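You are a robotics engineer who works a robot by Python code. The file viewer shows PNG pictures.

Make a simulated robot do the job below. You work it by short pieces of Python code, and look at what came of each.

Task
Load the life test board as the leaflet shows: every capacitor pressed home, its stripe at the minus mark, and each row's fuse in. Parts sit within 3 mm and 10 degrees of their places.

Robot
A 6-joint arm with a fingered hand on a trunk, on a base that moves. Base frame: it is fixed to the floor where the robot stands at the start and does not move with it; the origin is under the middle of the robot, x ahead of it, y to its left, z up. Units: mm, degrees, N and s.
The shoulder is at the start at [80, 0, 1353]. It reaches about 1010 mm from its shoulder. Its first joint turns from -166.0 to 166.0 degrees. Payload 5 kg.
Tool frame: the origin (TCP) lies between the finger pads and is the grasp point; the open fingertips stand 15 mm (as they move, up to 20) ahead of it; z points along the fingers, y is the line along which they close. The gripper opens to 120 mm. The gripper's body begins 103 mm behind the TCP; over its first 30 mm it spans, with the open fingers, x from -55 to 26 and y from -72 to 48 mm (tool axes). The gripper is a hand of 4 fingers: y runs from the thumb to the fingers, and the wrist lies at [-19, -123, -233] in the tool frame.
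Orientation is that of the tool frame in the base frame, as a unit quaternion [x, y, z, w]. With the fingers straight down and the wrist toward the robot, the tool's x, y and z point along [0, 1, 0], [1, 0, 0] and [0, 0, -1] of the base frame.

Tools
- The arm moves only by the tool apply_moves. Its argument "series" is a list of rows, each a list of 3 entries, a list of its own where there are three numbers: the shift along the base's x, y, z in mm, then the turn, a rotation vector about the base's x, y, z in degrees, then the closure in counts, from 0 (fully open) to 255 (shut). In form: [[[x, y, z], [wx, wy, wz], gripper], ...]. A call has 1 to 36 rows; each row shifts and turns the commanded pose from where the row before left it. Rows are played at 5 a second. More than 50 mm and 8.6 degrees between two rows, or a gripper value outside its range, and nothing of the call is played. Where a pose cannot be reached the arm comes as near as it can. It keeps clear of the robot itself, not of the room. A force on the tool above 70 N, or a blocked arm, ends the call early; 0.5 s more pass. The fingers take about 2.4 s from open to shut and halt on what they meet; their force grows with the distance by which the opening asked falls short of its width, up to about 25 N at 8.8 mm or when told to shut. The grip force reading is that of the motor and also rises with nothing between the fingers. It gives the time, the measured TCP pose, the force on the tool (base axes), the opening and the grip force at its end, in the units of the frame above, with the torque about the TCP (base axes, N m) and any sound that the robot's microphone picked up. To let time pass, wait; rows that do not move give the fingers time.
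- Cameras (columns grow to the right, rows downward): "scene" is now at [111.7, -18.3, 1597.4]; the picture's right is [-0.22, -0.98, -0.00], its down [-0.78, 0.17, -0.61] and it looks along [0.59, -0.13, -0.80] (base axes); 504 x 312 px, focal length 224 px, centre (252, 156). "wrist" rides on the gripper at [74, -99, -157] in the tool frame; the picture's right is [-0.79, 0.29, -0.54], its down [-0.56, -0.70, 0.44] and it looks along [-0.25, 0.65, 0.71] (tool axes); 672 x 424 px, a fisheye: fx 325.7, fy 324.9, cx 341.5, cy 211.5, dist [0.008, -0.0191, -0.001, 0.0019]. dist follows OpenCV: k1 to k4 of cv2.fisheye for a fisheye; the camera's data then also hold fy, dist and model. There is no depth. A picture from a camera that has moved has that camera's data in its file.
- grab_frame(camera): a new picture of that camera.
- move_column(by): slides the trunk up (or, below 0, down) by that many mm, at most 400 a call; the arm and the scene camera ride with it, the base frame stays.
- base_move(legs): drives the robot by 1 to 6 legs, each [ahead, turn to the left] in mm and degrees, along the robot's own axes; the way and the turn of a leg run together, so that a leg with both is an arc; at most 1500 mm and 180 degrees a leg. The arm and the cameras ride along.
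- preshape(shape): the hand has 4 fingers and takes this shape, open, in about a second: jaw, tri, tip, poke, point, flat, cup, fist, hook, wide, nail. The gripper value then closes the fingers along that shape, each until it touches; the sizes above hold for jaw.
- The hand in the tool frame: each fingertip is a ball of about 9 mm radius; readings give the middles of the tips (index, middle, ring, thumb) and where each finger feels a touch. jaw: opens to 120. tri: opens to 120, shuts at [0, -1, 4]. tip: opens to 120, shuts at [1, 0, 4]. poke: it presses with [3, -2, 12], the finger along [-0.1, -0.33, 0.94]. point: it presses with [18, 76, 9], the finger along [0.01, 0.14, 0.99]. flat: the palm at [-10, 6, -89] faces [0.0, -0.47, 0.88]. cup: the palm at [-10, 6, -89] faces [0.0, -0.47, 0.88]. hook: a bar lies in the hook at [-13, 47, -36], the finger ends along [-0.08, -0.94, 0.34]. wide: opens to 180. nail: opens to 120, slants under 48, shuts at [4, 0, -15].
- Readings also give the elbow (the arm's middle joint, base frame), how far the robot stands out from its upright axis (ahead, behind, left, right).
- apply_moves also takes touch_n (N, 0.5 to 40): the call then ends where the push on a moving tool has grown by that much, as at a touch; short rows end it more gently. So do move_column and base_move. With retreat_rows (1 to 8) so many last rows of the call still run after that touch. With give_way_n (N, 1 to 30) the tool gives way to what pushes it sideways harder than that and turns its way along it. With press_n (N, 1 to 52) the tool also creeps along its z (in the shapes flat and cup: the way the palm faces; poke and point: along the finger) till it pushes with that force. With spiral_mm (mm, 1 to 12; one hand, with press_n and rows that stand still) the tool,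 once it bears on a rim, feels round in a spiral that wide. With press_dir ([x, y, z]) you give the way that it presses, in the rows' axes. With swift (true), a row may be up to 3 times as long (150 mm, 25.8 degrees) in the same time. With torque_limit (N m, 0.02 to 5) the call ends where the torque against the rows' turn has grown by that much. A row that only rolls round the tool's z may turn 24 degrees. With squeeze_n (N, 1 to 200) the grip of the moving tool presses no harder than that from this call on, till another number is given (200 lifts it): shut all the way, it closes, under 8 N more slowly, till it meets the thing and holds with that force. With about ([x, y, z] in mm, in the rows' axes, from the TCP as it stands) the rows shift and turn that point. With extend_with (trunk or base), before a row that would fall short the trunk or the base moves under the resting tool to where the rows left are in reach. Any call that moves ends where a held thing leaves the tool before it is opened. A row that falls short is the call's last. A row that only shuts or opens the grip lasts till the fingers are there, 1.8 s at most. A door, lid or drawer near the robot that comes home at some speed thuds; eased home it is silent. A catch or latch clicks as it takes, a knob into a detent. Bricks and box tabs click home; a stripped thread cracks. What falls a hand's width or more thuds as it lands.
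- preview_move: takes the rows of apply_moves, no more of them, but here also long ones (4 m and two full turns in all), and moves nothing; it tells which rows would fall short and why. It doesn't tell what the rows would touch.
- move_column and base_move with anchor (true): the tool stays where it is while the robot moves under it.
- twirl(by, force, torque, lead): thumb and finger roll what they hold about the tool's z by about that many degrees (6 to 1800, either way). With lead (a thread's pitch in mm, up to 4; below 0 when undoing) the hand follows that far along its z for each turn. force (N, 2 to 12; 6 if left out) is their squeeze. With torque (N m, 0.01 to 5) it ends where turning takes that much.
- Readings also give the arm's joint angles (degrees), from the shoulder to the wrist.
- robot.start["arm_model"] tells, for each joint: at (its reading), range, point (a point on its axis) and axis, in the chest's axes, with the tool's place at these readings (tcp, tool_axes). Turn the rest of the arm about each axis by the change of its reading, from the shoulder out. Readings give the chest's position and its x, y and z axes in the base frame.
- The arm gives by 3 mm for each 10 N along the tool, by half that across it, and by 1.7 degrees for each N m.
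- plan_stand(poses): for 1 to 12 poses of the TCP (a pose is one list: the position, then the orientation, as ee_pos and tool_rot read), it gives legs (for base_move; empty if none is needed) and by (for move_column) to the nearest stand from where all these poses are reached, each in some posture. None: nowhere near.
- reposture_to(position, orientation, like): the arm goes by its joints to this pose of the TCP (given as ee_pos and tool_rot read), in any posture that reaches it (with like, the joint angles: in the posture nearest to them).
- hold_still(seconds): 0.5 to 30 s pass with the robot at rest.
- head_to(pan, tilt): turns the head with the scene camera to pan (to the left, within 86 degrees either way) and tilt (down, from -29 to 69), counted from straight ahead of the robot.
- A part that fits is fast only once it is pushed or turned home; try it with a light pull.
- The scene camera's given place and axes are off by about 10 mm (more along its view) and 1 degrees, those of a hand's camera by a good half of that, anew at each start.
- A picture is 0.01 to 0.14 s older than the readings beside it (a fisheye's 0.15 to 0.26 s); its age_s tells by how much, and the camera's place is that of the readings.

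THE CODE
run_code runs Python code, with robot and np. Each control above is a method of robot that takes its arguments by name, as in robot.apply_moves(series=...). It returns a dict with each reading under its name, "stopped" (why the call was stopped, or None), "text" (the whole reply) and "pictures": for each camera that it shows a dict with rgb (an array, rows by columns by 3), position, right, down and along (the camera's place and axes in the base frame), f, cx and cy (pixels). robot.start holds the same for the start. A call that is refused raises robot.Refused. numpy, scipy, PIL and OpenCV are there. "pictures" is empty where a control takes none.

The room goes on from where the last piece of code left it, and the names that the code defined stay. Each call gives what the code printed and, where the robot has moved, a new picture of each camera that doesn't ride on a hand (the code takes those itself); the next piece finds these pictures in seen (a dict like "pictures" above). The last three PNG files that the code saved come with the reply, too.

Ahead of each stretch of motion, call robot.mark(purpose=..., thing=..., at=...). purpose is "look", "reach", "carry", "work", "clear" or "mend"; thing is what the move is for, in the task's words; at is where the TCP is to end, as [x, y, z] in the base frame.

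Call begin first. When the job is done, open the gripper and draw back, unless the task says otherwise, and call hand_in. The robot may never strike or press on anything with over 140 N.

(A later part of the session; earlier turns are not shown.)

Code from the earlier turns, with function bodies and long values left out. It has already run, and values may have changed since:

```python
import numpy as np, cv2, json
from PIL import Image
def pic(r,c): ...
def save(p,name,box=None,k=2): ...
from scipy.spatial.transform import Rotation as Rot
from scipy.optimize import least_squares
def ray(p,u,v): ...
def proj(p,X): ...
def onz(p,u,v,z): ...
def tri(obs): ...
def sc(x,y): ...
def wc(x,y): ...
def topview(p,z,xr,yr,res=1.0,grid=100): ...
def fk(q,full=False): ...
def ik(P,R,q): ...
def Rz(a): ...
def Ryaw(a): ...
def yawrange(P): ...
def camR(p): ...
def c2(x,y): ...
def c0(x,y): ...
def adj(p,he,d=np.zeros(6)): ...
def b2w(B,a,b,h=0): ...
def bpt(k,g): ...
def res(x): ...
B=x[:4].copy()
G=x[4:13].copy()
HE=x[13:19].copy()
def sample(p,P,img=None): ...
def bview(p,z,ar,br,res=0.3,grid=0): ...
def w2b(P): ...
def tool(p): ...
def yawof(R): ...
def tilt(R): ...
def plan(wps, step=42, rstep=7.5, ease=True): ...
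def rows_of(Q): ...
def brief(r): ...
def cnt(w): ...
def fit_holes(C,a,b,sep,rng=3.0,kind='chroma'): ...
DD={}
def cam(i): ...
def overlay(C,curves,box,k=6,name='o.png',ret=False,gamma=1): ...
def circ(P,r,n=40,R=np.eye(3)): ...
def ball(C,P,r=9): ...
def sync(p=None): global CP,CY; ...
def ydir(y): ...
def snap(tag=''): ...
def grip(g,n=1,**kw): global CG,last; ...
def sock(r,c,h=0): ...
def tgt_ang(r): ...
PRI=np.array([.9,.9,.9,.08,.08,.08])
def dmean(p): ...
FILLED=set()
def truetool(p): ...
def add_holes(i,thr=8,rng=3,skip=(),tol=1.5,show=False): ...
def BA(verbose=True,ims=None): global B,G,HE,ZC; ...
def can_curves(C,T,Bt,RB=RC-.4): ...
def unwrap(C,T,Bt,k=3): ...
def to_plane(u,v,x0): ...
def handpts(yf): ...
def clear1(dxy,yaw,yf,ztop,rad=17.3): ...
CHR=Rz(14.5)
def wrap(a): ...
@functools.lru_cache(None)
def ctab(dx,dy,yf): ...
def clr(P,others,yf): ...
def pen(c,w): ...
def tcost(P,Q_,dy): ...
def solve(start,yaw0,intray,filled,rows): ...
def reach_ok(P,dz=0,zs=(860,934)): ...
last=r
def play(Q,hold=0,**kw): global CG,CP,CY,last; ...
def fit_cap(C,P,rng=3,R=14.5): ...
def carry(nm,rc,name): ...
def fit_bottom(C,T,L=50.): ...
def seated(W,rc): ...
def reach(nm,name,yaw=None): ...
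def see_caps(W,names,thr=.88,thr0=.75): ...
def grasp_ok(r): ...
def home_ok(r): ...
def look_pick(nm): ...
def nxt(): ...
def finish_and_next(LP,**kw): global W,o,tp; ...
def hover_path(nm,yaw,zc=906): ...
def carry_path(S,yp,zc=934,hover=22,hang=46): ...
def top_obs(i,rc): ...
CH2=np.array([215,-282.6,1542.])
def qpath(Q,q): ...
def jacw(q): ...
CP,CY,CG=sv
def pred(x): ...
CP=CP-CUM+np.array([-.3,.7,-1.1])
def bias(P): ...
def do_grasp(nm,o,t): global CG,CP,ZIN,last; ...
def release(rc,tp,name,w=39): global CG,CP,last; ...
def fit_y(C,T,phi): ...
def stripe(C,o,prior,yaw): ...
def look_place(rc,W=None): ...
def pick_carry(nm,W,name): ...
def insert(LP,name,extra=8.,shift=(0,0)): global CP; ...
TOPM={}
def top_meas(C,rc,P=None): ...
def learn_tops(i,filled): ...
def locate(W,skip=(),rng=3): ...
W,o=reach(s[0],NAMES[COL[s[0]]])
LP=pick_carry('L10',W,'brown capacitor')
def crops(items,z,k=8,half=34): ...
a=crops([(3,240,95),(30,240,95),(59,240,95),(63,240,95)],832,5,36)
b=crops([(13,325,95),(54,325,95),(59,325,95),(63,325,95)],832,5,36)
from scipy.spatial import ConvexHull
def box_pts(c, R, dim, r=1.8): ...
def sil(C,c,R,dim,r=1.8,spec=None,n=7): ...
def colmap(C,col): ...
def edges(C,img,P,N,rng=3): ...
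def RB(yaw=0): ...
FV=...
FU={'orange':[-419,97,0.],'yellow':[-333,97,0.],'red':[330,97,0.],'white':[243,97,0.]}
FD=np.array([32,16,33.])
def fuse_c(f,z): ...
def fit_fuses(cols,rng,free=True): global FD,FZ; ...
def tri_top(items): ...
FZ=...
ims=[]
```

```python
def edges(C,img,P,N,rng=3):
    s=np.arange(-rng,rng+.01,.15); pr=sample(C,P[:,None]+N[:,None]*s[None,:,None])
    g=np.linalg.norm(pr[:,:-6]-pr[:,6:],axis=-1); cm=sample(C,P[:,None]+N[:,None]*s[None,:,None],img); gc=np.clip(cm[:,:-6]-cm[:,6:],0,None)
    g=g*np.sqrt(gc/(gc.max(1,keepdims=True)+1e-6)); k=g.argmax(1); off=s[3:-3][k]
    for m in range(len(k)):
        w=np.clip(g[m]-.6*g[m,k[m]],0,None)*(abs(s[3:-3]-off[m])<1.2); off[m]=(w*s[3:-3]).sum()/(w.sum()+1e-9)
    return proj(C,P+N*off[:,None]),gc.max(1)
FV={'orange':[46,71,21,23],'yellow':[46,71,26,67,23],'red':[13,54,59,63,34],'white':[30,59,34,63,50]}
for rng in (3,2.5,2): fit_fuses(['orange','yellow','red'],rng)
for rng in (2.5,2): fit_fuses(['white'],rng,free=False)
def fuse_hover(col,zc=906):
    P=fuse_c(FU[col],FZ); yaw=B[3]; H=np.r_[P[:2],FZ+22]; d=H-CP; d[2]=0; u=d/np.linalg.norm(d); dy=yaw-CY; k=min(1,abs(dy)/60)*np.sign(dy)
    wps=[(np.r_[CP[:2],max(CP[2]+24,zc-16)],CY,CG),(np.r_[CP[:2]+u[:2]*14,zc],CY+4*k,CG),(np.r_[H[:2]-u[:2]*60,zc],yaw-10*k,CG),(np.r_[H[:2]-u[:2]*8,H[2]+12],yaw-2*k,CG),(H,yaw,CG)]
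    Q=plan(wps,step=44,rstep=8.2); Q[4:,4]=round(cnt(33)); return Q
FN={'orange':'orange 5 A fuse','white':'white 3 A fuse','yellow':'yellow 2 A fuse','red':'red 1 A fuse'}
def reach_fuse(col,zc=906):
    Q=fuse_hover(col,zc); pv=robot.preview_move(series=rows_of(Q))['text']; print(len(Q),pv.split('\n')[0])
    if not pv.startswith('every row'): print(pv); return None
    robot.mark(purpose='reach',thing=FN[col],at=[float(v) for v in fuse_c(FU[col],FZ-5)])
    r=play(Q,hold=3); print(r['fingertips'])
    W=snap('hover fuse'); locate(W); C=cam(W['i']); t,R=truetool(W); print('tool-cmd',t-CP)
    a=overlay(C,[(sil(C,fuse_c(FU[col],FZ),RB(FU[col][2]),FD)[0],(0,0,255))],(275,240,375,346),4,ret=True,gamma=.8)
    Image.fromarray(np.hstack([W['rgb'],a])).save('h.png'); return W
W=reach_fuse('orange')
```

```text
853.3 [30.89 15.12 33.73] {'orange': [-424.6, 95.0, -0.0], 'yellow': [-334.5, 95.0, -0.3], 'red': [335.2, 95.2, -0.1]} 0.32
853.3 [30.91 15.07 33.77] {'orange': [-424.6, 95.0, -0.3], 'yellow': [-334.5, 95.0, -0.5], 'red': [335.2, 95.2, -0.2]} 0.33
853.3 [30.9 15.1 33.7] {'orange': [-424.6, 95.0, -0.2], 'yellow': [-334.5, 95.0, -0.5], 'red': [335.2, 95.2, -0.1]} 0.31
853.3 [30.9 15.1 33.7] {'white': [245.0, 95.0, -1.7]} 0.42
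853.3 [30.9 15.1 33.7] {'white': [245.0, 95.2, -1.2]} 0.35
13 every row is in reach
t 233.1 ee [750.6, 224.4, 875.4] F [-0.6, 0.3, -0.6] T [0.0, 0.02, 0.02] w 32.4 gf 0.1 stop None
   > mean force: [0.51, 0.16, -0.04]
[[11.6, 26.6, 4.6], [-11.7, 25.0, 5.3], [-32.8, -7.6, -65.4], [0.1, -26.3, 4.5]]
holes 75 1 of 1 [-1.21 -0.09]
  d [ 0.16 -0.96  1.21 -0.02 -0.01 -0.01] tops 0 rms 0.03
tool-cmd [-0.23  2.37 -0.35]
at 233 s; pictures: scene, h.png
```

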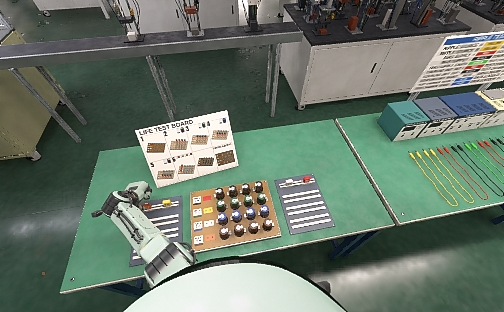

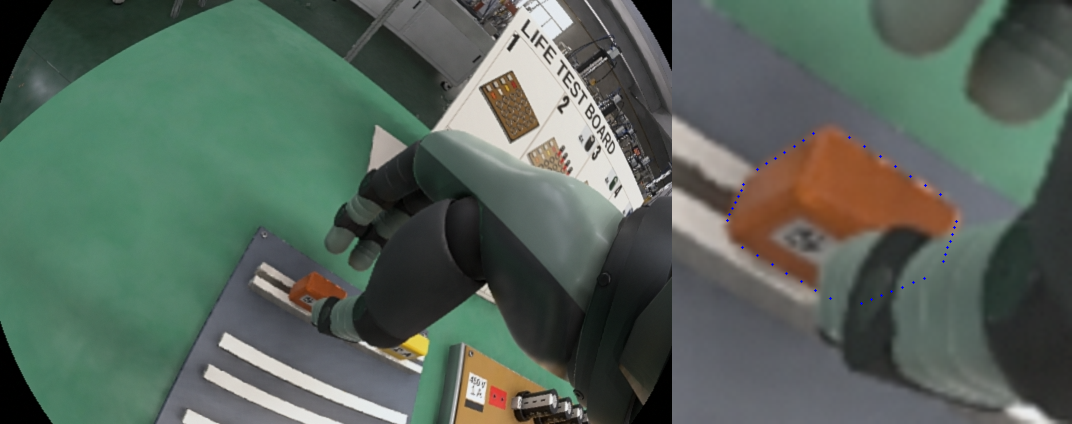

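```python
FZT=-5.
def fuse_down(col,W,al=.45):
    global CP
    t,R=truetool(W); CP=CP+al*(t-CP); P=fuse_c(FU[col],FZ+FZT)-Ryaw(CY)@np.array([0,.3,0])
    Q=np.array([np.r_[CP,CY,CG]]+[np.r_[CP[:2]+(P[:2]-CP[:2])*f,CP[2]+(P[2]-CP[2])*h,CY,CG] for f,h in((.8,.2),(1,.6),(1,1))])
    r=play(Q,hold=3); W=snap('at fuse'); locate(W); return W
W=fuse_down('orange',W)
C=cam(W['i']);t,R=truetool(W);c=fuse_c(FU['orange'],FZ);print('fuse in tool',R.T@(c-t),t-CP)
overlay(C,[(sil(C,c,RB(),FD)[0],(0,0,255))],(280,235,390,345),8,gamma=.8)
```

```text
t 234.4 ee [752.5, 221.4, 849.8] F [-0.6, 0.2, -0.1] T [0.01, 0.03, -0.01] w 32.4 gf 0.0 stop None
   > mean force: [-0.12, 0.34, -0.16]
holes 76 1 of 1 [ 0.76 -0.31]
  d [ 0.35  0.32  0.49  0.01 -0.    0.02] tops 0 rms 0.01
fuse in tool [ 1.14 -1.91 -4.35] [ 2.42 -0.61  0.65]
at 234 s; pictures: scene, o.png
```

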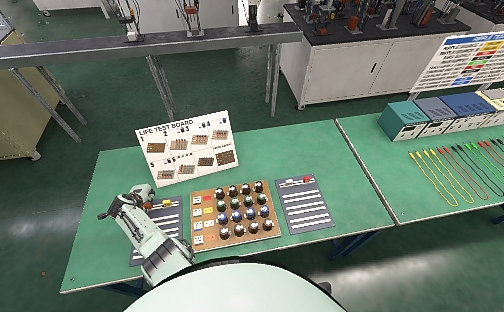

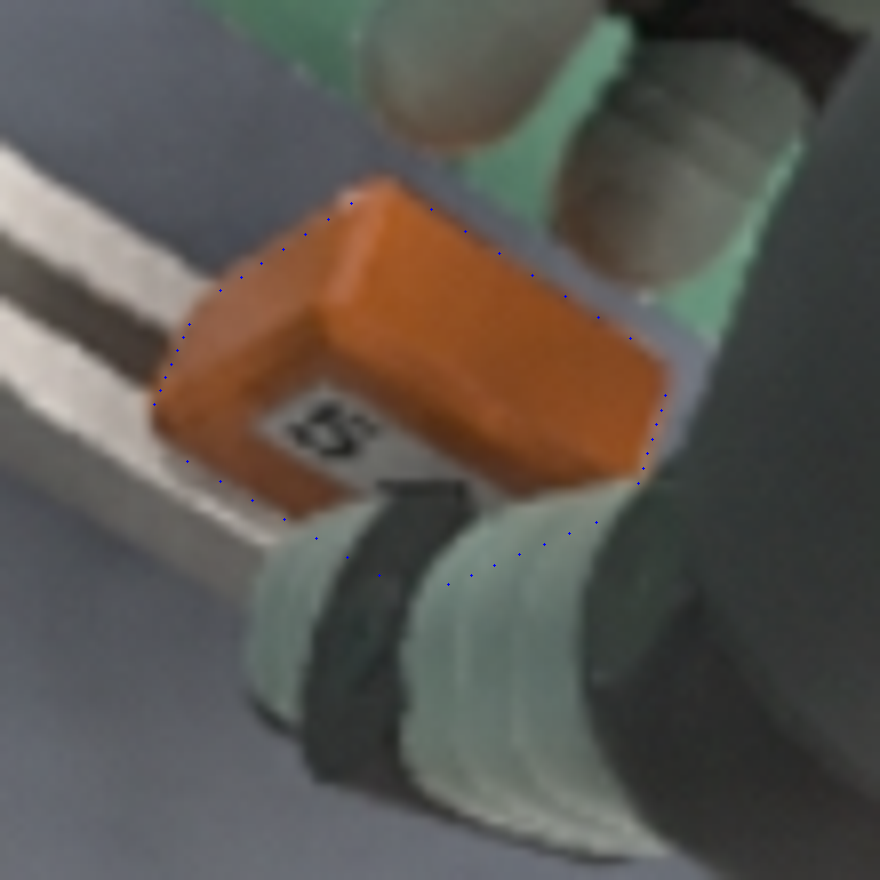

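```python
def fuse_close(col,W,k=.7):
    C=cam(W['i']);t,R=truetool(W);c=fuse_c(FU[col],FZ);d=c-t-R@np.array([0,.3,0]);d[2]=0
    P=CP+k*d
    r=play(np.array([np.r_[CP,CY,CG],np.r_[P,CY,CG],np.r_[P,CY,255]]),hold=2); print(r['fingertips'])
    Wc=snap('closed fuse'); locate(Wc); return r,Wc
r,Wc=fuse_close('orange',W)
C=cam(Wc['i']);t,R=truetool(Wc);c=fuse_c(FU['orange'],FZ);print('fuse in tool',R.T@(c-t),t-CP)
overlay(C,[(sil(C,c,RB(),FD)[0],(0,0,255))],(280,235,390,345),8,gamma=.8)
```

```text
t 236.3 ee [750.2, 222.7, 848.4] F [-0.1, -1.2, 0.0] T [-0.04, 0.01, -0.01] w 10.3 gf 24.6 stop None
   > mean force: [0.33, -0.08, 0.08]
   > touch: [[12.0, 8.4, 4.8], [-9.9, 7.1, 4.6], -, [-0.3, -8.1, 4.2]]
[[11.3, 14.9, 3.7], [-9.1, 13.5, 4.4], [-32.8, -7.3, -71.1], [0.9, -15.3, 3.3]]
holes 77 1 of 1 [-0.37  0.11]
  d [-0.75 -0.21  0.47 -0.01  0.   -0.01] tops 0 rms 0.0
fuse in tool [-0.25 -0.2  -5.17] [ 2.13 -0.08 -0.17]
at 236 s; pictures: scene, o.png
```

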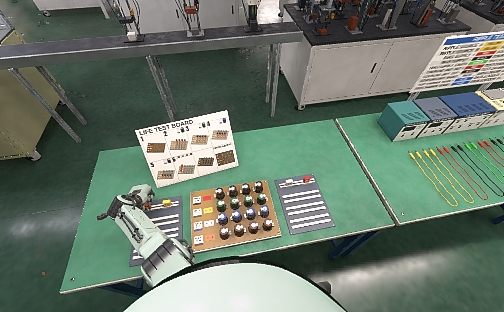

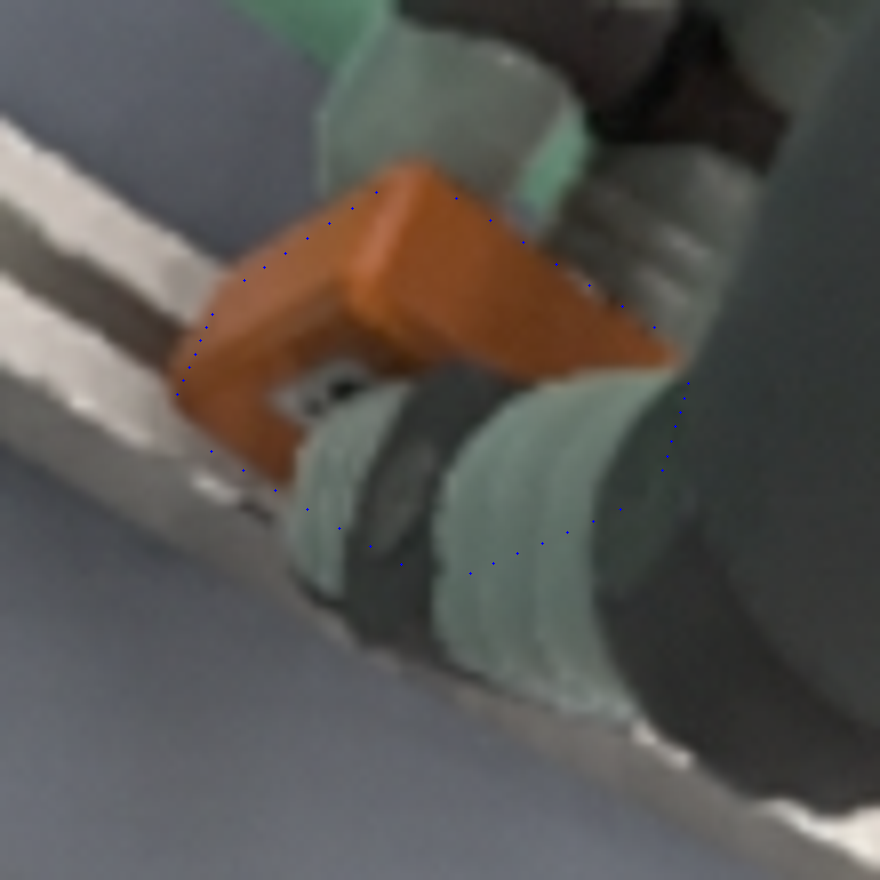

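```python
THUMB=np.array([[316,310],[316,292],[323,283],[335,279],[347,281],[366,279],[372,262],[400,262],[400,340],[316,340]],np.float32)
def unmasked(uv,poly=THUMB,m=1.5): return np.array([cv2.pointPolygonTest(poly,(float(u),float(v)),True)<-m for u,v in uv])
def fpose(t,R,q,z):
    # q: x,y in tool; yaw, roll about the long axis, pitch about the short axis (deg)
    c=t+R@np.array([q[0],q[1],z]); Rf=Rz(yawof(R)-90+q[2])@Rot.from_rotvec(np.radians([q[3],q[4],0])).as_matrix()
    Rt=R@Ryaw(yawof(R)).T
    return c,Rt@Rf
def fit_held(W,col,z,q0_=np.zeros(5),poly=THUMB,rngs=(2.5,1.8,1.5),wp=(.1,.1,.05,.15,.3)):
    C=cam(W['i']);t,R=truetool(W);q=np.array(q0_,float);img=colmap(C,col)
    for rng in rngs:
        c,Rf=fpose(t,R,q,z);P,N,spec=sil(C,c,Rf,FD,n=12);uv,g=edges(C,img,P,N,rng)
        k=unmasked(proj(C,P),poly);k&=g>.25*np.median(g[k]);Dr=np.array([ray(C,*u) for u in uv])
        def f(q):
            P,N,_=sil(C,*fpose(t,R,q,z),FD,spec=spec,n=12);dist=np.linalg.norm(P-C['position'],axis=1)
            return np.r_[(((C['position']+Dr*dist[:,None]-P)*N).sum(1))[k],(q-q0_)*wp]
        s=least_squares(f,q,loss='soft_l1',f_scale=.3);q=s.x
    c,Rf=fpose(t,R,q,z);pin=R.T@(c+Rf@np.array([0,0,-FD[2]-10])-t)
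    print(col,W['tag'],'q',q,'pins in tool',pin,'n',k.sum(),'res',round(np.median(abs(s.fun[:-5])),2))
    P=sil(C,c,Rf,FD,n=12)[0]
    return q,pin,overlay(C,[(P[k],(0,0,255))],(290,245,375,315),7,ret=True,gamma=.8)
TH2=THUMB+np.array([-4,14],np.float32); TH2[5:8]=[[362,292],[372,262],[400,262]]
z0=(truetool(W)[1].T@(fuse_c(FU['orange'],FZ)-truetool(W)[0]))[2]; z1=-5.0
qa,pa,ia=fit_held(W,'orange',z0,[1.1,-1.9,0,0,0],poly=TH2)
qb,pb,ib=fit_held(Wc,'orange',z1)
FROW={'red':0,'yellow':1,'white':2,'orange':3}
def seat(col,h=0): return b2w(B,G[3],(1.5-FROW[col])*G[1],h)
def fuse_carry(col,q,pin,zc):
    yp=B[3]-q[2]; H=seat(col)-Ryaw(yp)@np.r_[pin[:2],0]; H[2]=B[2]+22+FD[2]-5; d=H-CP; d[2]=0; u=d/np.linalg.norm(d)
    wps=[(CP+[0,0,20],CY,255),(np.r_[CP[:2]+u[:2]*3,zc-14],CY,255),(np.r_[CP[:2]+u[:2]*22,zc],CY,255),(np.r_[H[:2]-u[:2]*(16 if zc<900 else 8),zc],yp,255),(np.r_[H[:2],max(zc-20,H[2]+6)],yp,255),(H,yp,255)]
    Q=plan(wps,step=42); pv=robot.preview_move(series=rows_of(Q))['text']; print(len(Q),pv.split('\n')[0])
    if not pv.startswith('every row'): print(pv); return None
    robot.mark(purpose='carry',thing=FN[col],at=[float(v) for v in seat(col,FD[2]-5)])
    r=play(Q,hold=3); print(r['fingertips']); W=snap('hover seat'); locate(W,skip=[(FROW[col],'f')]); return W
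Wh=fuse_carry('orange',qb,pb,890)
qc,pc,ic=fit_held(Wh,'orange',z1,qb)
Image.fromarray(np.hstack([ib,ic])).save('o.png'); save(Wh,'w.png',(0,0,480,424),2)
```

```text
orange at fuse q [ 1.55 -1.72 -0.44  0.5   0.67] pins in tool [ 2.06 -1.34 39.34] n 51 res 0.14
orange closed fuse q [ 0.64  0.12 -4.78  0.22  0.8 ] pins in tool [ 1.24  0.34 38.69] n 41 res 0.12
11 would fall short: row 10 (row 10: the arm would meet the robot's body; short by 13.0 mm and 0.0 degrees; the last pose is in reach with the trunk moved by -150.0 mm; with extend_with the robot looks for a place from which the rows are in reach)
would fall short: row 10 (row 10: the arm would meet the robot's body; short by 13.0 mm and 0.0 degrees; the last pose is in reach with the trunk moved by -150.0 mm; with extend_with the robot looks for a place from which the rows are in reach)
fingertips at the last pose, as now bent (base frame): [[640.0, -68.0, 872.0], [645.0, -89.0, 871.0], [632.0, -117.0, 947.0], [615.0, -87.0, 873.0]]
Traceback (most recent call last):
  File "code86", line 36, in <module>
    qc,pc,ic=fit_held(Wh,'orange',z1,qb)
             ~~~~~~~~^^^^^^^^^^^^^^^^^^^
  File "code86", line 10, in fit_held
    C=cam(W['i']);t,R=truetool(W);q=np.array(q0_,float);img=colmap(C,col)
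          ~^^^^^
TypeError: 'NoneType' object is not subscriptable
at 236 s; pictures: scene
```

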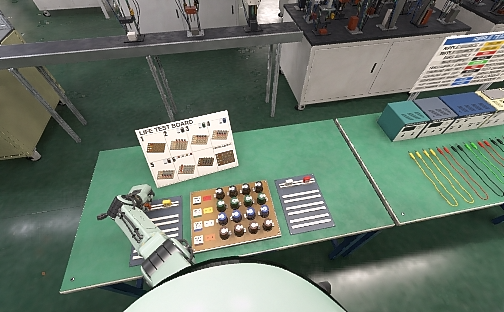

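```python
q=np.array(last['joint angles']); chz=last['chest position'][2]
def jq(P,yaw,dz=0):
    az=np.degrees(np.arctan2(*(CHR.T@(P-CH2)-[80,0,0])[[1,0]])); qi=np.array([-az,0,0,90,0,-60,0.])
    return ik(CHR.T@(P-CH2-[0,0,dz]),Ryaw(yaw-14.5),qi)
for z in (890,884,876,871): print(z,jq(np.r_[seat('orange')[:2],z],17.7)[0])
for dz in (-60,-90,-120,-150):
    print(dz,[np.round(jq(P,y,dz)[0][[1,3,5]]).tolist() for P,y in [(seat('orange',20),17.7),(seat('orange',20),8),(seat('white',20),13),(seat('white',110),13),(seat('orange',90),13),(fuse_c(FU['red'],848),13)]])
```

```text
890 [-14.46 -17.49   0.   110.77  -8.04 -57.07  13.43]
884 [-14.46 -17.44   0.   109.72  -8.13 -56.09  13.6 ]
876 [-14.46 -17.34   0.   108.3   -8.26 -54.78  13.83]
871 [-14.46 -17.27   0.   107.41  -8.35 -53.97  13.98]
-60 [[-18.0, 113.0, -59.0], [-17.0, 113.0, -63.0], [-9.0, 106.0, -61.0], [-7.0, 120.0, -76.0], [-16.0, 124.0, -72.0], [35.0, 46.0, -57.0]]
-90 [[-17.0, 118.0, -64.0], [-17.0, 118.0, -67.0], [-9.0, 111.0, -66.0], [-6.0, 123.0, -82.0], [-15.0, 128.0, -78.0], [34.0, 54.0, -62.0]]
-120 [[-17.0, 123.0, -70.0], [-16.0, 122.0, -72.0], [-8.0, 115.0, -71.0], [-4.0, 127.0, -87.0], [-14.0, 133.0, -83.0], [33.0, 60.0, -67.0]]
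-150 [[-16.0, 127.0, -75.0], [-15.0, 127.0, -78.0], [-7.0, 120.0, -76.0], [-2.0, 130.0, -93.0], [-12.0, 136.0, -89.0], [33.0, 65.0, -71.0]]
at 236 s; pictures: none, as the robot has not moved
```

```python
def pose(P,y): return [float(v) for v in P]+[float(v) for v in Rot.from_matrix(Ryaw(y)).as_quat()]
PS=[pose(seat('orange',18),18),pose(seat('orange',66),18),pose(seat('orange',18),9),pose(seat('white',18),13),pose(seat('white',106),13),pose(fuse_c(FU['red'],846),13),pose(fuse_c(FU['red'],930),13),pose(fuse_c(FU['white'],846),13),pose(fuse_c(FU['yellow'],846),13)]
print(robot.plan_stand(poses=PS)['text'] if 1 else '')
for db in (0,10,20,30,45):
    P=b2w(B,G[3],-1.5*G[1]+db,18); print(db,jq(P,17.7)[0][:2],robot.preview_move(series=[[[0,0,40],[0,0,0],255],[[float(v) for v in P-CP-[0,0,40]],[0,0,4.8],255]])['text'].split('\n')[0])
print(jq(fuse_c(FU['red'],846),13))
```

```text
legs: [[0.0, -90.0], [75.0, 0.0], [0.0, 90.0]]
by: -200.0
0 [-14.46 -16.66] every row is in reach
10 [-13.87 -15.33] every row is in reach
20 [-13.31 -14.  ] every row is in reach
30 [-12.8  -12.67] every row is in reach
45 [-12.09 -10.68] every row is in reach
(array([ 45.01,  45.87,   0.  ,  13.64,  41.01, -38.42, -71.38]), False)
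at 236 s; pictures: scene
```

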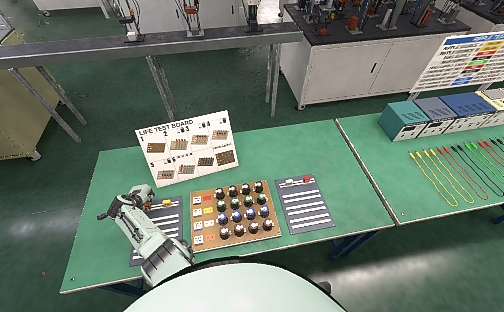

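```python
dz=-200
print([np.round(jq(P,y,dz)[0][[1,3,5]],1).tolist() for P,y in [(seat('orange',20),17.7),(seat('orange',50),17.7),(seat('white',110),13),(seat('white',20),13),(fuse_c(FU['red'],848),13)]])
robot.mark(purpose='carry',thing=FN['orange'],at=[float(v) for v in seat('orange',FD[2]-5)])
r=play(plan([(CP+[0,0,44],CY,255)],step=16))
r=robot.move_column(by=dz,anchor=True); last=r; brief(r); print(r['chest position'],r['trunk travel left (down, up)'],r['joint angles'],CP)
def fuse_carry(col,q,pin,zc,lifted=False):
    yp=B[3]-q[2]; H=seat(col)-Ryaw(yp)@np.r_[pin[:2],0]; H[2]=B[2]+22+FD[2]-5; d=H-CP; d[2]=0; u=d/np.linalg.norm(d)
    wps=[] if lifted else [(CP+[0,0,20],CY,255),(np.r_[CP[:2]+u[:2]*3,zc-14],CY,255),(np.r_[CP[:2]+u[:2]*22,zc],CY,255)]
    wps+=[(np.r_[H[:2]-u[:2]*(16 if zc<900 else 8),zc],yp,255),(np.r_[H[:2],max(zc-20,H[2]+6)],yp,255),(H,yp,255)]
    Q=plan(wps,step=42); pv=robot.preview_move(series=rows_of(Q)+[[[0,0,-15],[0,0,0],255]]*2)['text']; print(len(Q),pv.split('\n')[0])
    if not pv.startswith('every row'): print(pv); return None
    robot.mark(purpose='carry',thing=FN[col],at=[float(v) for v in seat(col,FD[2]-5)])
    r=play(Q,hold=3); print(r['fingertips']); W=snap('hover seat'); locate(W,skip=[(FROW[col],'f')]); print('tool-cmd',truetool(W)[0]-CP); return W
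if r['stopped'] is None and np.linalg.norm(np.array(r['ee_pos'])-CP)<8:
    CP=CP+.5*(np.array(r['ee_pos'])-CP)
    Wh=fuse_carry('orange',qb,pb,890,lifted=True)
    if Wh is not None:
        qc,pc,ic=fit_held(Wh,'orange',z1,qb)
        Image.fromarray(np.hstack([ib,ic])).save('o.png'); save(Wh,'w.png',(0,0,480,424),2)
```

```text
[[-13.3, 134.0, -84.3], [-11.0, 137.7, -90.2], [3.4, 135.2, -102.3], [-4.6, 125.9, -85.3], [33.6, 72.3, -78.5]]
t 237.6 ee [749.6, 223.0, 893.9] F [-0.9, 0.2, -0.4] T [-0.04, 0.02, 0.04] w 9.9 gf 24.8 stop None
   > touch: [[12.2, 8.0, 3.9], [-9.9, 7.3, 5.2], -, [-0.2, -8.0, 2.6]]
t 240.9 ee [749.5, 224.0, 895.6] F [0.2, -0.6, 0.0] T [-0.02, 0.01, -0.02] w 9.8 gf 25.3 stop None
   > touch: [[12.3, 9.2, 3.8], [-10.7, 6.0, 4.8], -, [1.5, -8.9, 2.9]]
[214.7, -282.2, 1344.1] [-621.0, 219.0] [-37.6, 29.6, 0.0, 87.3, -22.4, -86.8, 34.0] [748.6  222.72 892.29]
11 every row is in reach
t 243.6 ee [628.2, -87.5, 873.5] F [-0.4, -0.8, 0.5] T [-0.01, 0.0, 0.0] w 9.7 gf 25.2 stop None
   > mean force: [0.24, 0.19, -0.4]
   > touch: [[11.9, 9.2, 3.9], [-10.0, 6.5, 4.4], -, [0.4, -8.5, 2.9]]
[[11.3, 14.9, 3.7], [-11.6, 12.0, 5.6], [-33.1, -4.8, -78.2], [0.9, -15.3, 3.3]]
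holes 78 1 of 1 [-0.23 -0.42]
  d [-0.23 -0.3   0.28 -0.   -0.01 -0.  ] tops 0 rms 0.03
tool-cmd [ 0.97 -3.57 -1.24]
orange hover seat q [ 1.23 -0.13 -5.1  -0.06  0.17] pins in tool [ 1.37 -0.16 38.7 ] n 41 res 0.1
at 244 s; pictures: scene, o.png, w.png
```

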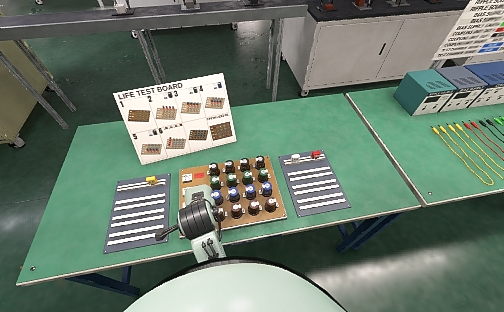

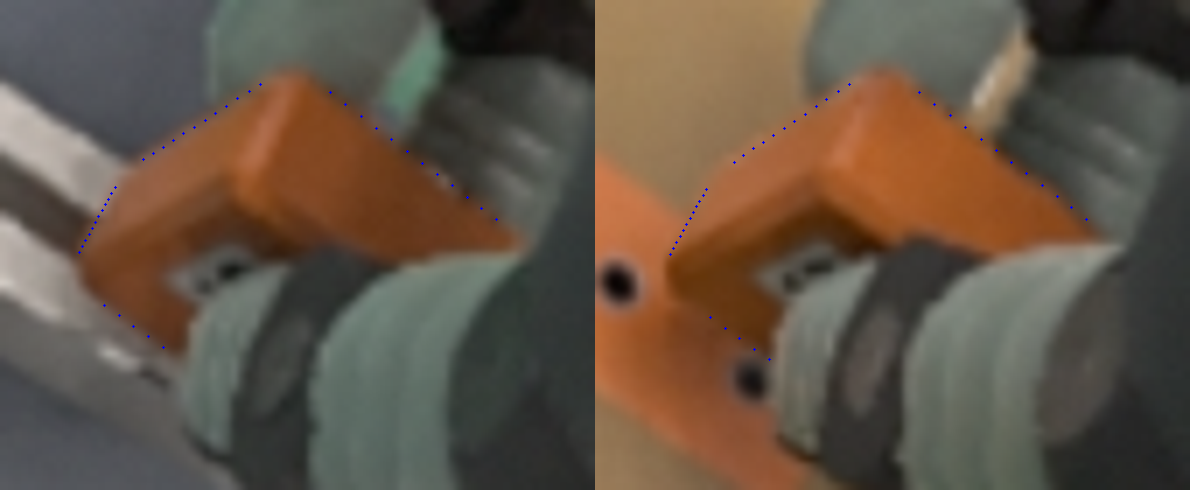

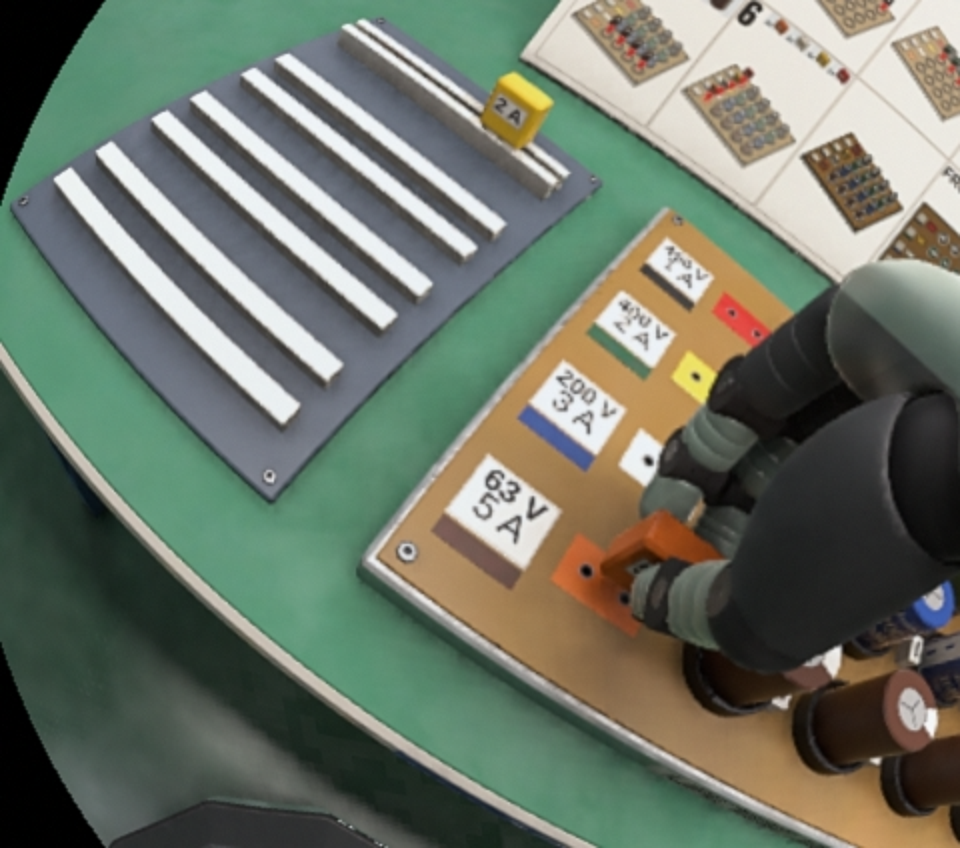

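```python
def fit_dot(C,P,rad=4.5,rng=2.5):
    g=np.arange(-rad,rad+.01,.3);X,Y=np.meshgrid(g,g);m=np.hypot(X,Y)<=rad;X=X[m];Y=Y[m];img=C['rgb'].astype(float).max(-1);rr=np.hypot(X,Y)
    M=np.stack([np.ones_like(X),X,Y]+[np.exp(-(rr-r0)**2/(2*.7**2)) for r0 in(0,1,2,3,3.8)],1);Pi=np.linalg.pinv(M)
    def f(q):
        v=sample(C,np.c_[P[0]+q[0]+X,P[1]+q[1]+Y,np.full_like(X,P[2])],img);return (M@(Pi@v)-v)/(np.linalg.norm(v-v.mean())+200)
    def dark(i,j):
        v=sample(C,np.c_[P[0]+i+X,P[1]+j+Y,np.full_like(X,P[2])],img);return v[rr<1.6].mean()-v[rr>2.6].mean()
    c=min((dark(i,j),i,j) for i in np.arange(-rng,rng+.1,.5) for j in np.arange(-rng,rng+.1,.5))
    s=least_squares(f,np.array(c[1:]),jac=lambda q:np.stack([(f(q+e)-f(q-e))/.2 for e in np.eye(2)*.1],1))
    return P+np.r_[s.x,0],1-np.sum(s.fun**2),-c[0]
HANDP=np.array([[316,240],[330,215],[352,178],[415,130],[672,130],[672,424],[575,424],[480,290],[385,340],[340,328],[314,310]],np.float32)
def locate2(W,extra_poly=None,done=()):
    i=W['i'];C=cam(i);P=[];U=[];sg=[];msg=[]
    cand=[(('h',r_,'f',s),b2w(B,G[3]+s*G[4]/2,(1.5-r_)*G[1])) for r_ in range(4) for s in(-1,1) if (r_,'f') not in FILLED]+[(k,b2w(B,*bpt(k,G))) for k in[('s',-1,1),('s',-1,-1),('s',1,1),('s',1,-1)]]
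    for k,X in cand:
        uv=proj(C,X)
        if not(8<uv[0]<660 and 8<uv[1]<414) or not unmasked([uv],HANDP,5)[0] or not unmasked([uv],np.array([[301,284],[309,268],[332,252],[362,280],[322,300]],np.float32),5)[0]: continue
        Y_,sc_,dk=fit_dot(C,X)
        if sc_>.9 and dk>25 and np.linalg.norm(Y_-X)<2.5:
            P.append(X);U.append(proj(C,Y_));sg.append(.15 if k[0]=='h' else .4);msg.append((k[1:],np.round((Y_-X)[:2],1).tolist()))
    for rc in TOPM:
        if len(TOPM[rc])<2: continue
        X=sock(*rc,50)+np.r_[np.median(list(TOPM[rc].values()),0)[:2],0]; o=top_meas(C,rc,X)
        if o: P.append(X);U.append(proj(C,o[0]));sg.append(.5);msg.append((rc,np.round((o[0]-X)[:2],1).tolist()))
    print(msg)
    if not P: return
    P=np.array(P);U=np.array(U);sg=np.array(sg)[:,None]; dm=dmean(W)
    s=least_squares(lambda d: np.r_[((proj(adj(W,HE,d),P)-U)/sg).ravel(),(d-dm)/PRI],DD[i],loss='soft_l1',f_scale=2); DD[i]=s.x; print('  d',s.x,'rms',round(s.fun[:-6].std(),2))
locate2(Wh)
qc,pc,ic=fit_held(Wh,'orange',z1,qb); t,R=truetool(Wh); print('tool-cmd',t-CP,'pins-seat',t+R@pc-seat('orange'),'yaw',yawof(R)+qc[2]-B[3])
```

```text
[((0, 'f', -1), [-0.3, 0.2]), ((3, 'f', -1), [0.7, 0.2]), ((-1, 1), [1.4, 0.1])]
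  d [-1.24 -0.31  0.77 -0.01 -0.04 -0.04] rms 0.91
orange hover seat q [ 1.22 -0.12 -5.1  -0.06  0.17] pins in tool [ 1.36 -0.16 38.7 ] n 41 res 0.1
tool-cmd [ 0.01 -3.66 -0.69] pins-seat [-0.62 -3.88 11.3 ] yaw -0.2575261154717783
at 244 s; pictures: none, as the robot has not moved
```

```python
def fuse_lower(col,Wh,q,pin,al=.9,touch=4,to=-1):
    global CP
    t,R=truetool(Wh); CP=CP+al*(t-CP); y=CY+(B[3]-(yawof(R)+q[2]))
    goal=seat(col)-Rz(y-CY)@R@np.r_[pin[:2],0]; goal[2]=B[2]+FD[2]+z1
    hs=list(np.arange(CP[2]-goal[2]-3.5,to,-2.))
    Q=np.array([np.r_[CP,CY,255],np.r_[goal[:2],CP[2]-1.5,y,255]]+[np.r_[goal[:2],goal[2]+h,y,255] for h in hs])
    robot.mark(purpose='work',thing=FN[col],at=[float(v) for v in goal])
    r=play(Q,touch_n=touch,hold=2); W=snap('fuse touch'); locate(W,skip=[(FROW[col],'f')]); locate2(W)
    q2,p2,im=fit_held(W,col,z1,q); t,R=truetool(W); print('tool-goal',t-goal,'pins-seat',t+R@p2-seat(col))
    save(W,'o.png',(265,235,385,345),6); return r,W,goal
r,Wt,goal=fuse_lower('orange',Wh,qc,pc)
```

```text
t 246.0 ee [629.5, -82.7, 861.1] F [-0.2, -1.0, 0.0] T [-0.03, 0.0, 0.06] w 10.2 gf 24.6 stop stopped in row 9: the force on the tool changed by as much as was asked; the commanded pose now lies on the row's line, as far along as the tool got
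   > touch: [[11.8, 9.1, 3.8], [-9.6, 5.8, 4.5], -, [-0.2, -8.1, 3.4]]
   > stopped in row 9: the force on the tool changed by as much as was asked; the commanded pose now lies on the row's line, as far along as the tool got
[((-1, 1), [2.1, 0.4])]
  d [ 0.33 -0.55 -0.65 -0.01  0.04  0.  ] rms 0.27
orange fuse touch q [ 0.83 -0.22 -4.83  1.99 -0.95] pins in tool [-0.02  1.23 38.66] n 30 res 0.16
tool-goal [0.16 1.64 7.73] pins-seat [ 1.79  0.56 -2.25]
at 246 s; pictures: scene, o.png
```

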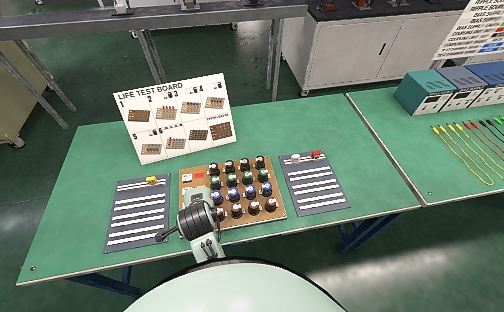

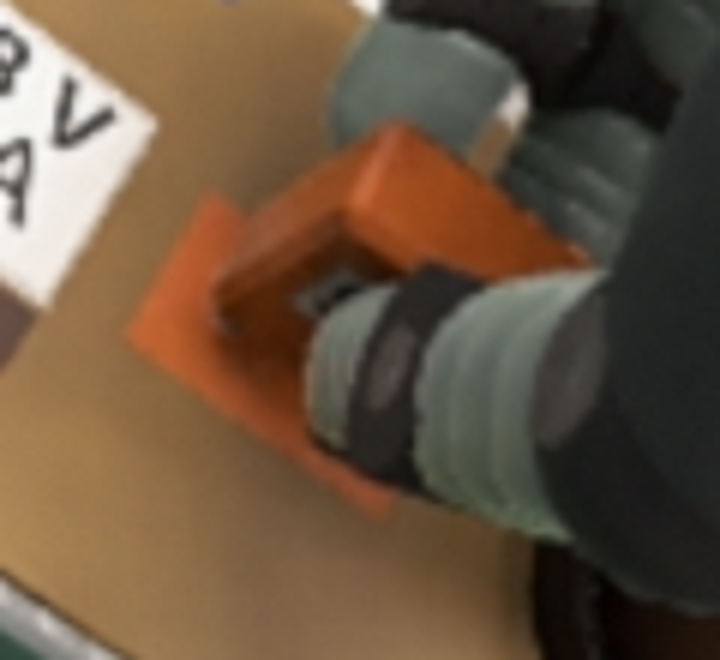

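```python
C=cam(Wt['i']);t,R=truetool(Wt)
hl=b2w(B,G[3]-G[4]/2,-1.5*G[1])
sq=np.vstack([np.linspace(b2w(B,G[3]+a0,-1.5*G[1]+b0),b2w(B,G[3]+a1,-1.5*G[1]+b1),12) for (a0,b0),(a1,b1) in [((-19,-11),(19,-11)),((-19,-11),(-19,11))]])
a=overlay(C,[(circ(hl,2,16),(0,255,255)),(sq,(0,0,255))],(282,262,334,326),12,ret=True,gamma=.7); b=overlay(C,[],(282,262,334,326),12,ret=True,gamma=.7)
Image.fromarray(np.hstack([a,b])).save('o.png')
Image.fromarray(bview(cam(69),B[2],(-185,-125),(-115,-70),.1,10)).save('o2.png')
```

```text
at 246 s; pictures: o.png, o2.png
```

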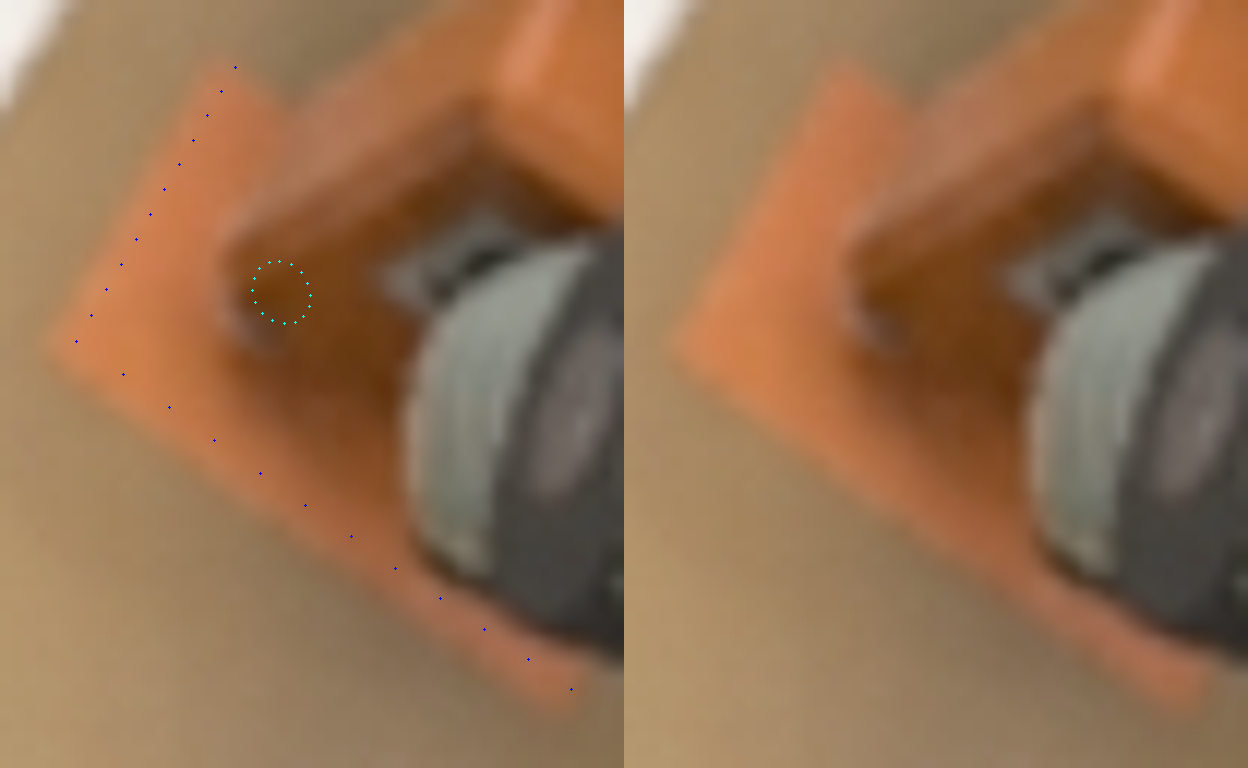

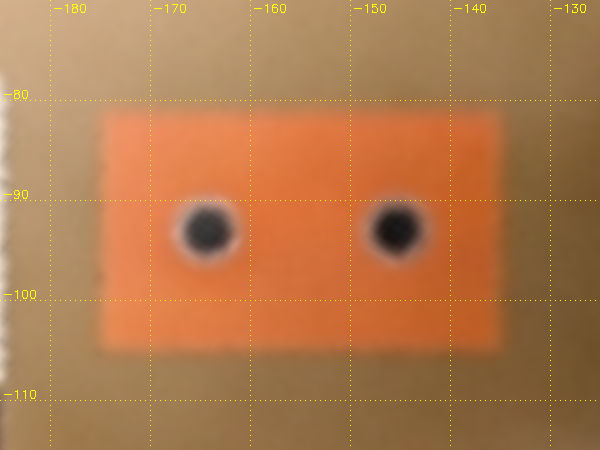

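```python
r=robot.apply_moves(series=[[[0,0,0],[0,0,0],255]]*7,press_n=13); last=r; brief(r)
Wt=snap('fuse pressed'); locate(Wt,skip=[(3,'f')]); locate2(Wt); t,R=truetool(Wt); print('tool-goal',t-goal)
q2,p2,im=fit_held(Wt,'orange',z1,qc)
C=cam(Wt['i']); overlay(C,[(sil(C,seat('orange',FD[2]),RB(),FD,n=10)[0],(0,0,255))],(275,240,385,335),8,gamma=.8)
```

```text
t 247.6 ee [629.0, -81.9, 856.9] F [-0.6, -0.8, 10.5] T [-0.06, 0.03, 0.01] w 10.5 gf 24.8 stop None
   > mean force: [-0.63, -1.59, 8.74]
   > touch: [[12.1, 7.2, 4.7], [-10.5, 6.0, 4.4], -, [-0.2, -9.0, 2.7]]
[]
tool-goal [0.67 2.63 4.06]
orange fuse pressed q [ 0.52  0.33 -3.75 -1.44 -0.4 ] pins in tool [ 0.29 -0.79 38.68] n 33 res 0.12
at 248 s; pictures: scene, o.png
```

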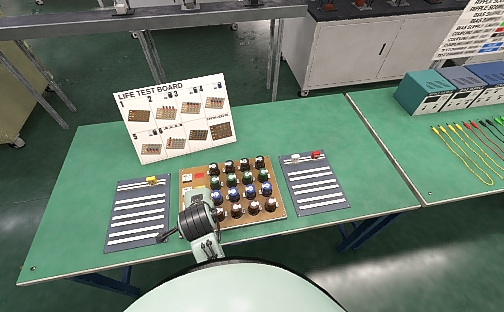

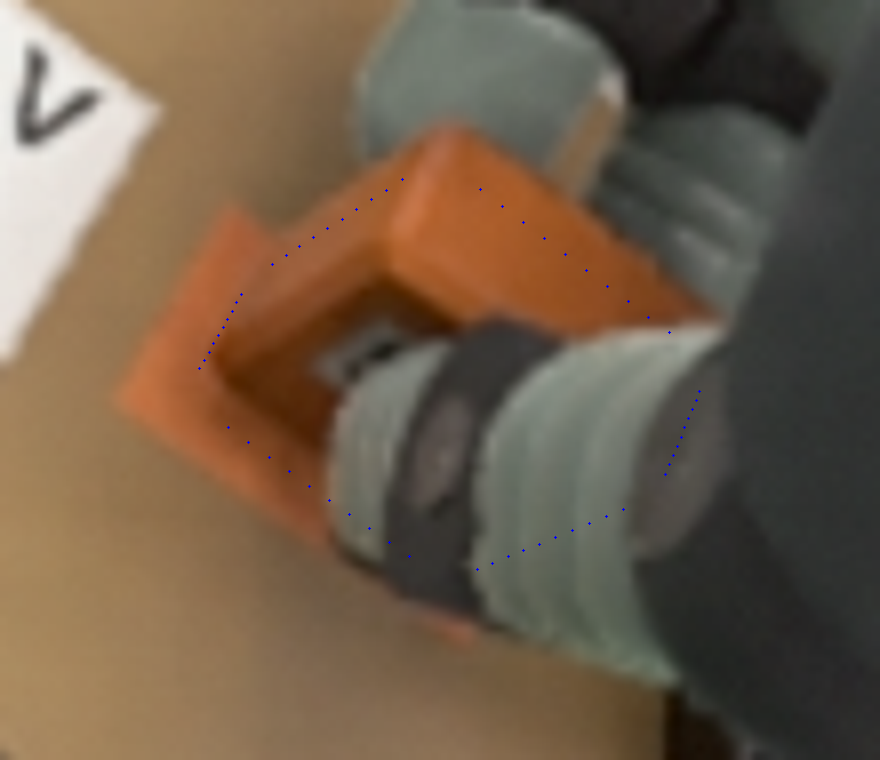

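```python
r=robot.apply_moves(series=[[[-.3,-1.3,0],[0,0,0],255]]+[[[0,0,0],[0,0,0],255]]*7,press_n=19); last=r; brief(r)
Wt=snap('fuse pressed'); locate(Wt,skip=[(3,'f')]); locate2(Wt); t,R=truetool(Wt); print('tool-goal',t-goal)
q2,p2,im=fit_held(Wt,'orange',z1,qc)
C=cam(Wt['i']); overlay(C,[(sil(C,seat('orange',FD[2]),RB(),FD,n=10)[0],(0,0,255))],(275,240,385,335),8,gamma=.8)
```

```text
t 249.5 ee [628.8, -82.7, 850.4] F [-2.1, -2.8, 18.6] T [0.0, 0.03, -0.04] w 11.3 gf 24.9 stop None
   > mean force: [-1.82, -1.32, 15.32]
   > touch: [[12.5, 7.0, 4.1], [-9.8, 6.1, 4.0], -, [0.0, -8.1, 3.5]]
   > heard: snap
[((0, 'f', -1), [-1.5, 0.0]), ((-1, 1), [0.4, 0.2])]
  d [ 0.27  0.    0.85 -0.02 -0.02  0.01] rms 0.99
tool-goal [ 1.15  0.95 -2.35]
orange fuse pressed q [ 0.7   0.36 -5.54 -0.41 -0.75] pins in tool [ 0.16 -0.   38.69] n 32 res 0.15
at 250 s; pictures: scene, o.png
```

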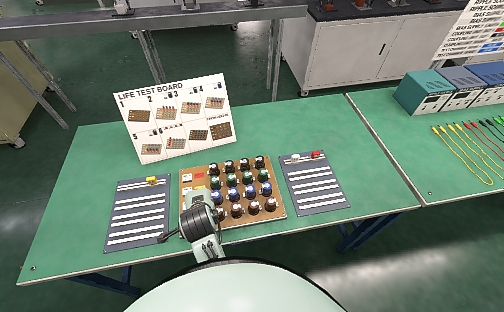

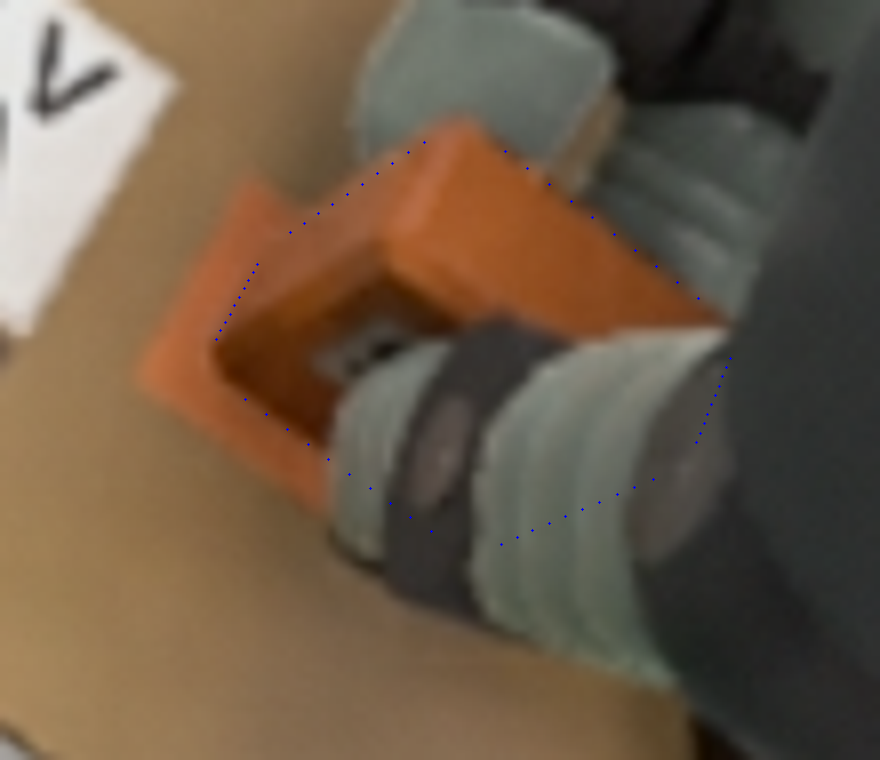

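```python
def fuse_release(col,up):
    global CP,CG,last
    g=int(round(cnt(30)))
    robot.mark(purpose='clear',thing=FN[col],at=[float(v) for v in last['ee_pos']])
    r=robot.apply_moves(series=[[[0,0,float(up)],[0,0,0],255],[[0,0,0],[0,0,0],g]]); last=r; brief(r); CG=g; FILLED.add((FROW[col],'f'))
    W=snap('released'); locate(W); locate2(W); t=truetool(W)[0]; print('tool',t)
    C=cam(W['i']); overlay(C,[(sil(C,seat(col,FD[2]),RB(),FD,n=10)[0],(0,0,255))],(275,240,385,335),5,gamma=.8)
    return t
CP=fuse_release('orange',9.)
W=reach_fuse('white')
```

```text
t 251.2 ee [628.5, -82.6, 850.4] F [-1.4, 0.7, 0.5] T [0.01, 0.0, 0.02] w 32.8 gf 0.0 stop None
[((-1, 1), [1.5, 1.3])]
  d [-0.14 -0.86 -0.66 -0.02  0.02 -0.03] rms 0.21
tool [628.3  -83.13 850.08]
14 every row is in reach
t 254.5 ee [903.1, -431.5, 874.1] F [-0.2, -0.4, 0.5] T [0.02, 0.0, -0.06] w 34.5 gf 0.0 stop None
   > mean force: [0.47, -0.15, -0.19]
[[10.9, 26.0, 3.8], [-11.8, 25.3, 4.3], [-33.3, -8.1, -65.2], [0.5, -26.4, 3.2]]
  d [-0.24  0.41  1.12  0.03 -0.    0.02] tops 3 rms 0.24
tool-cmd [ 2.55  0.27 -0.66]
at 255 s; pictures: scene, o.png, h.png
```

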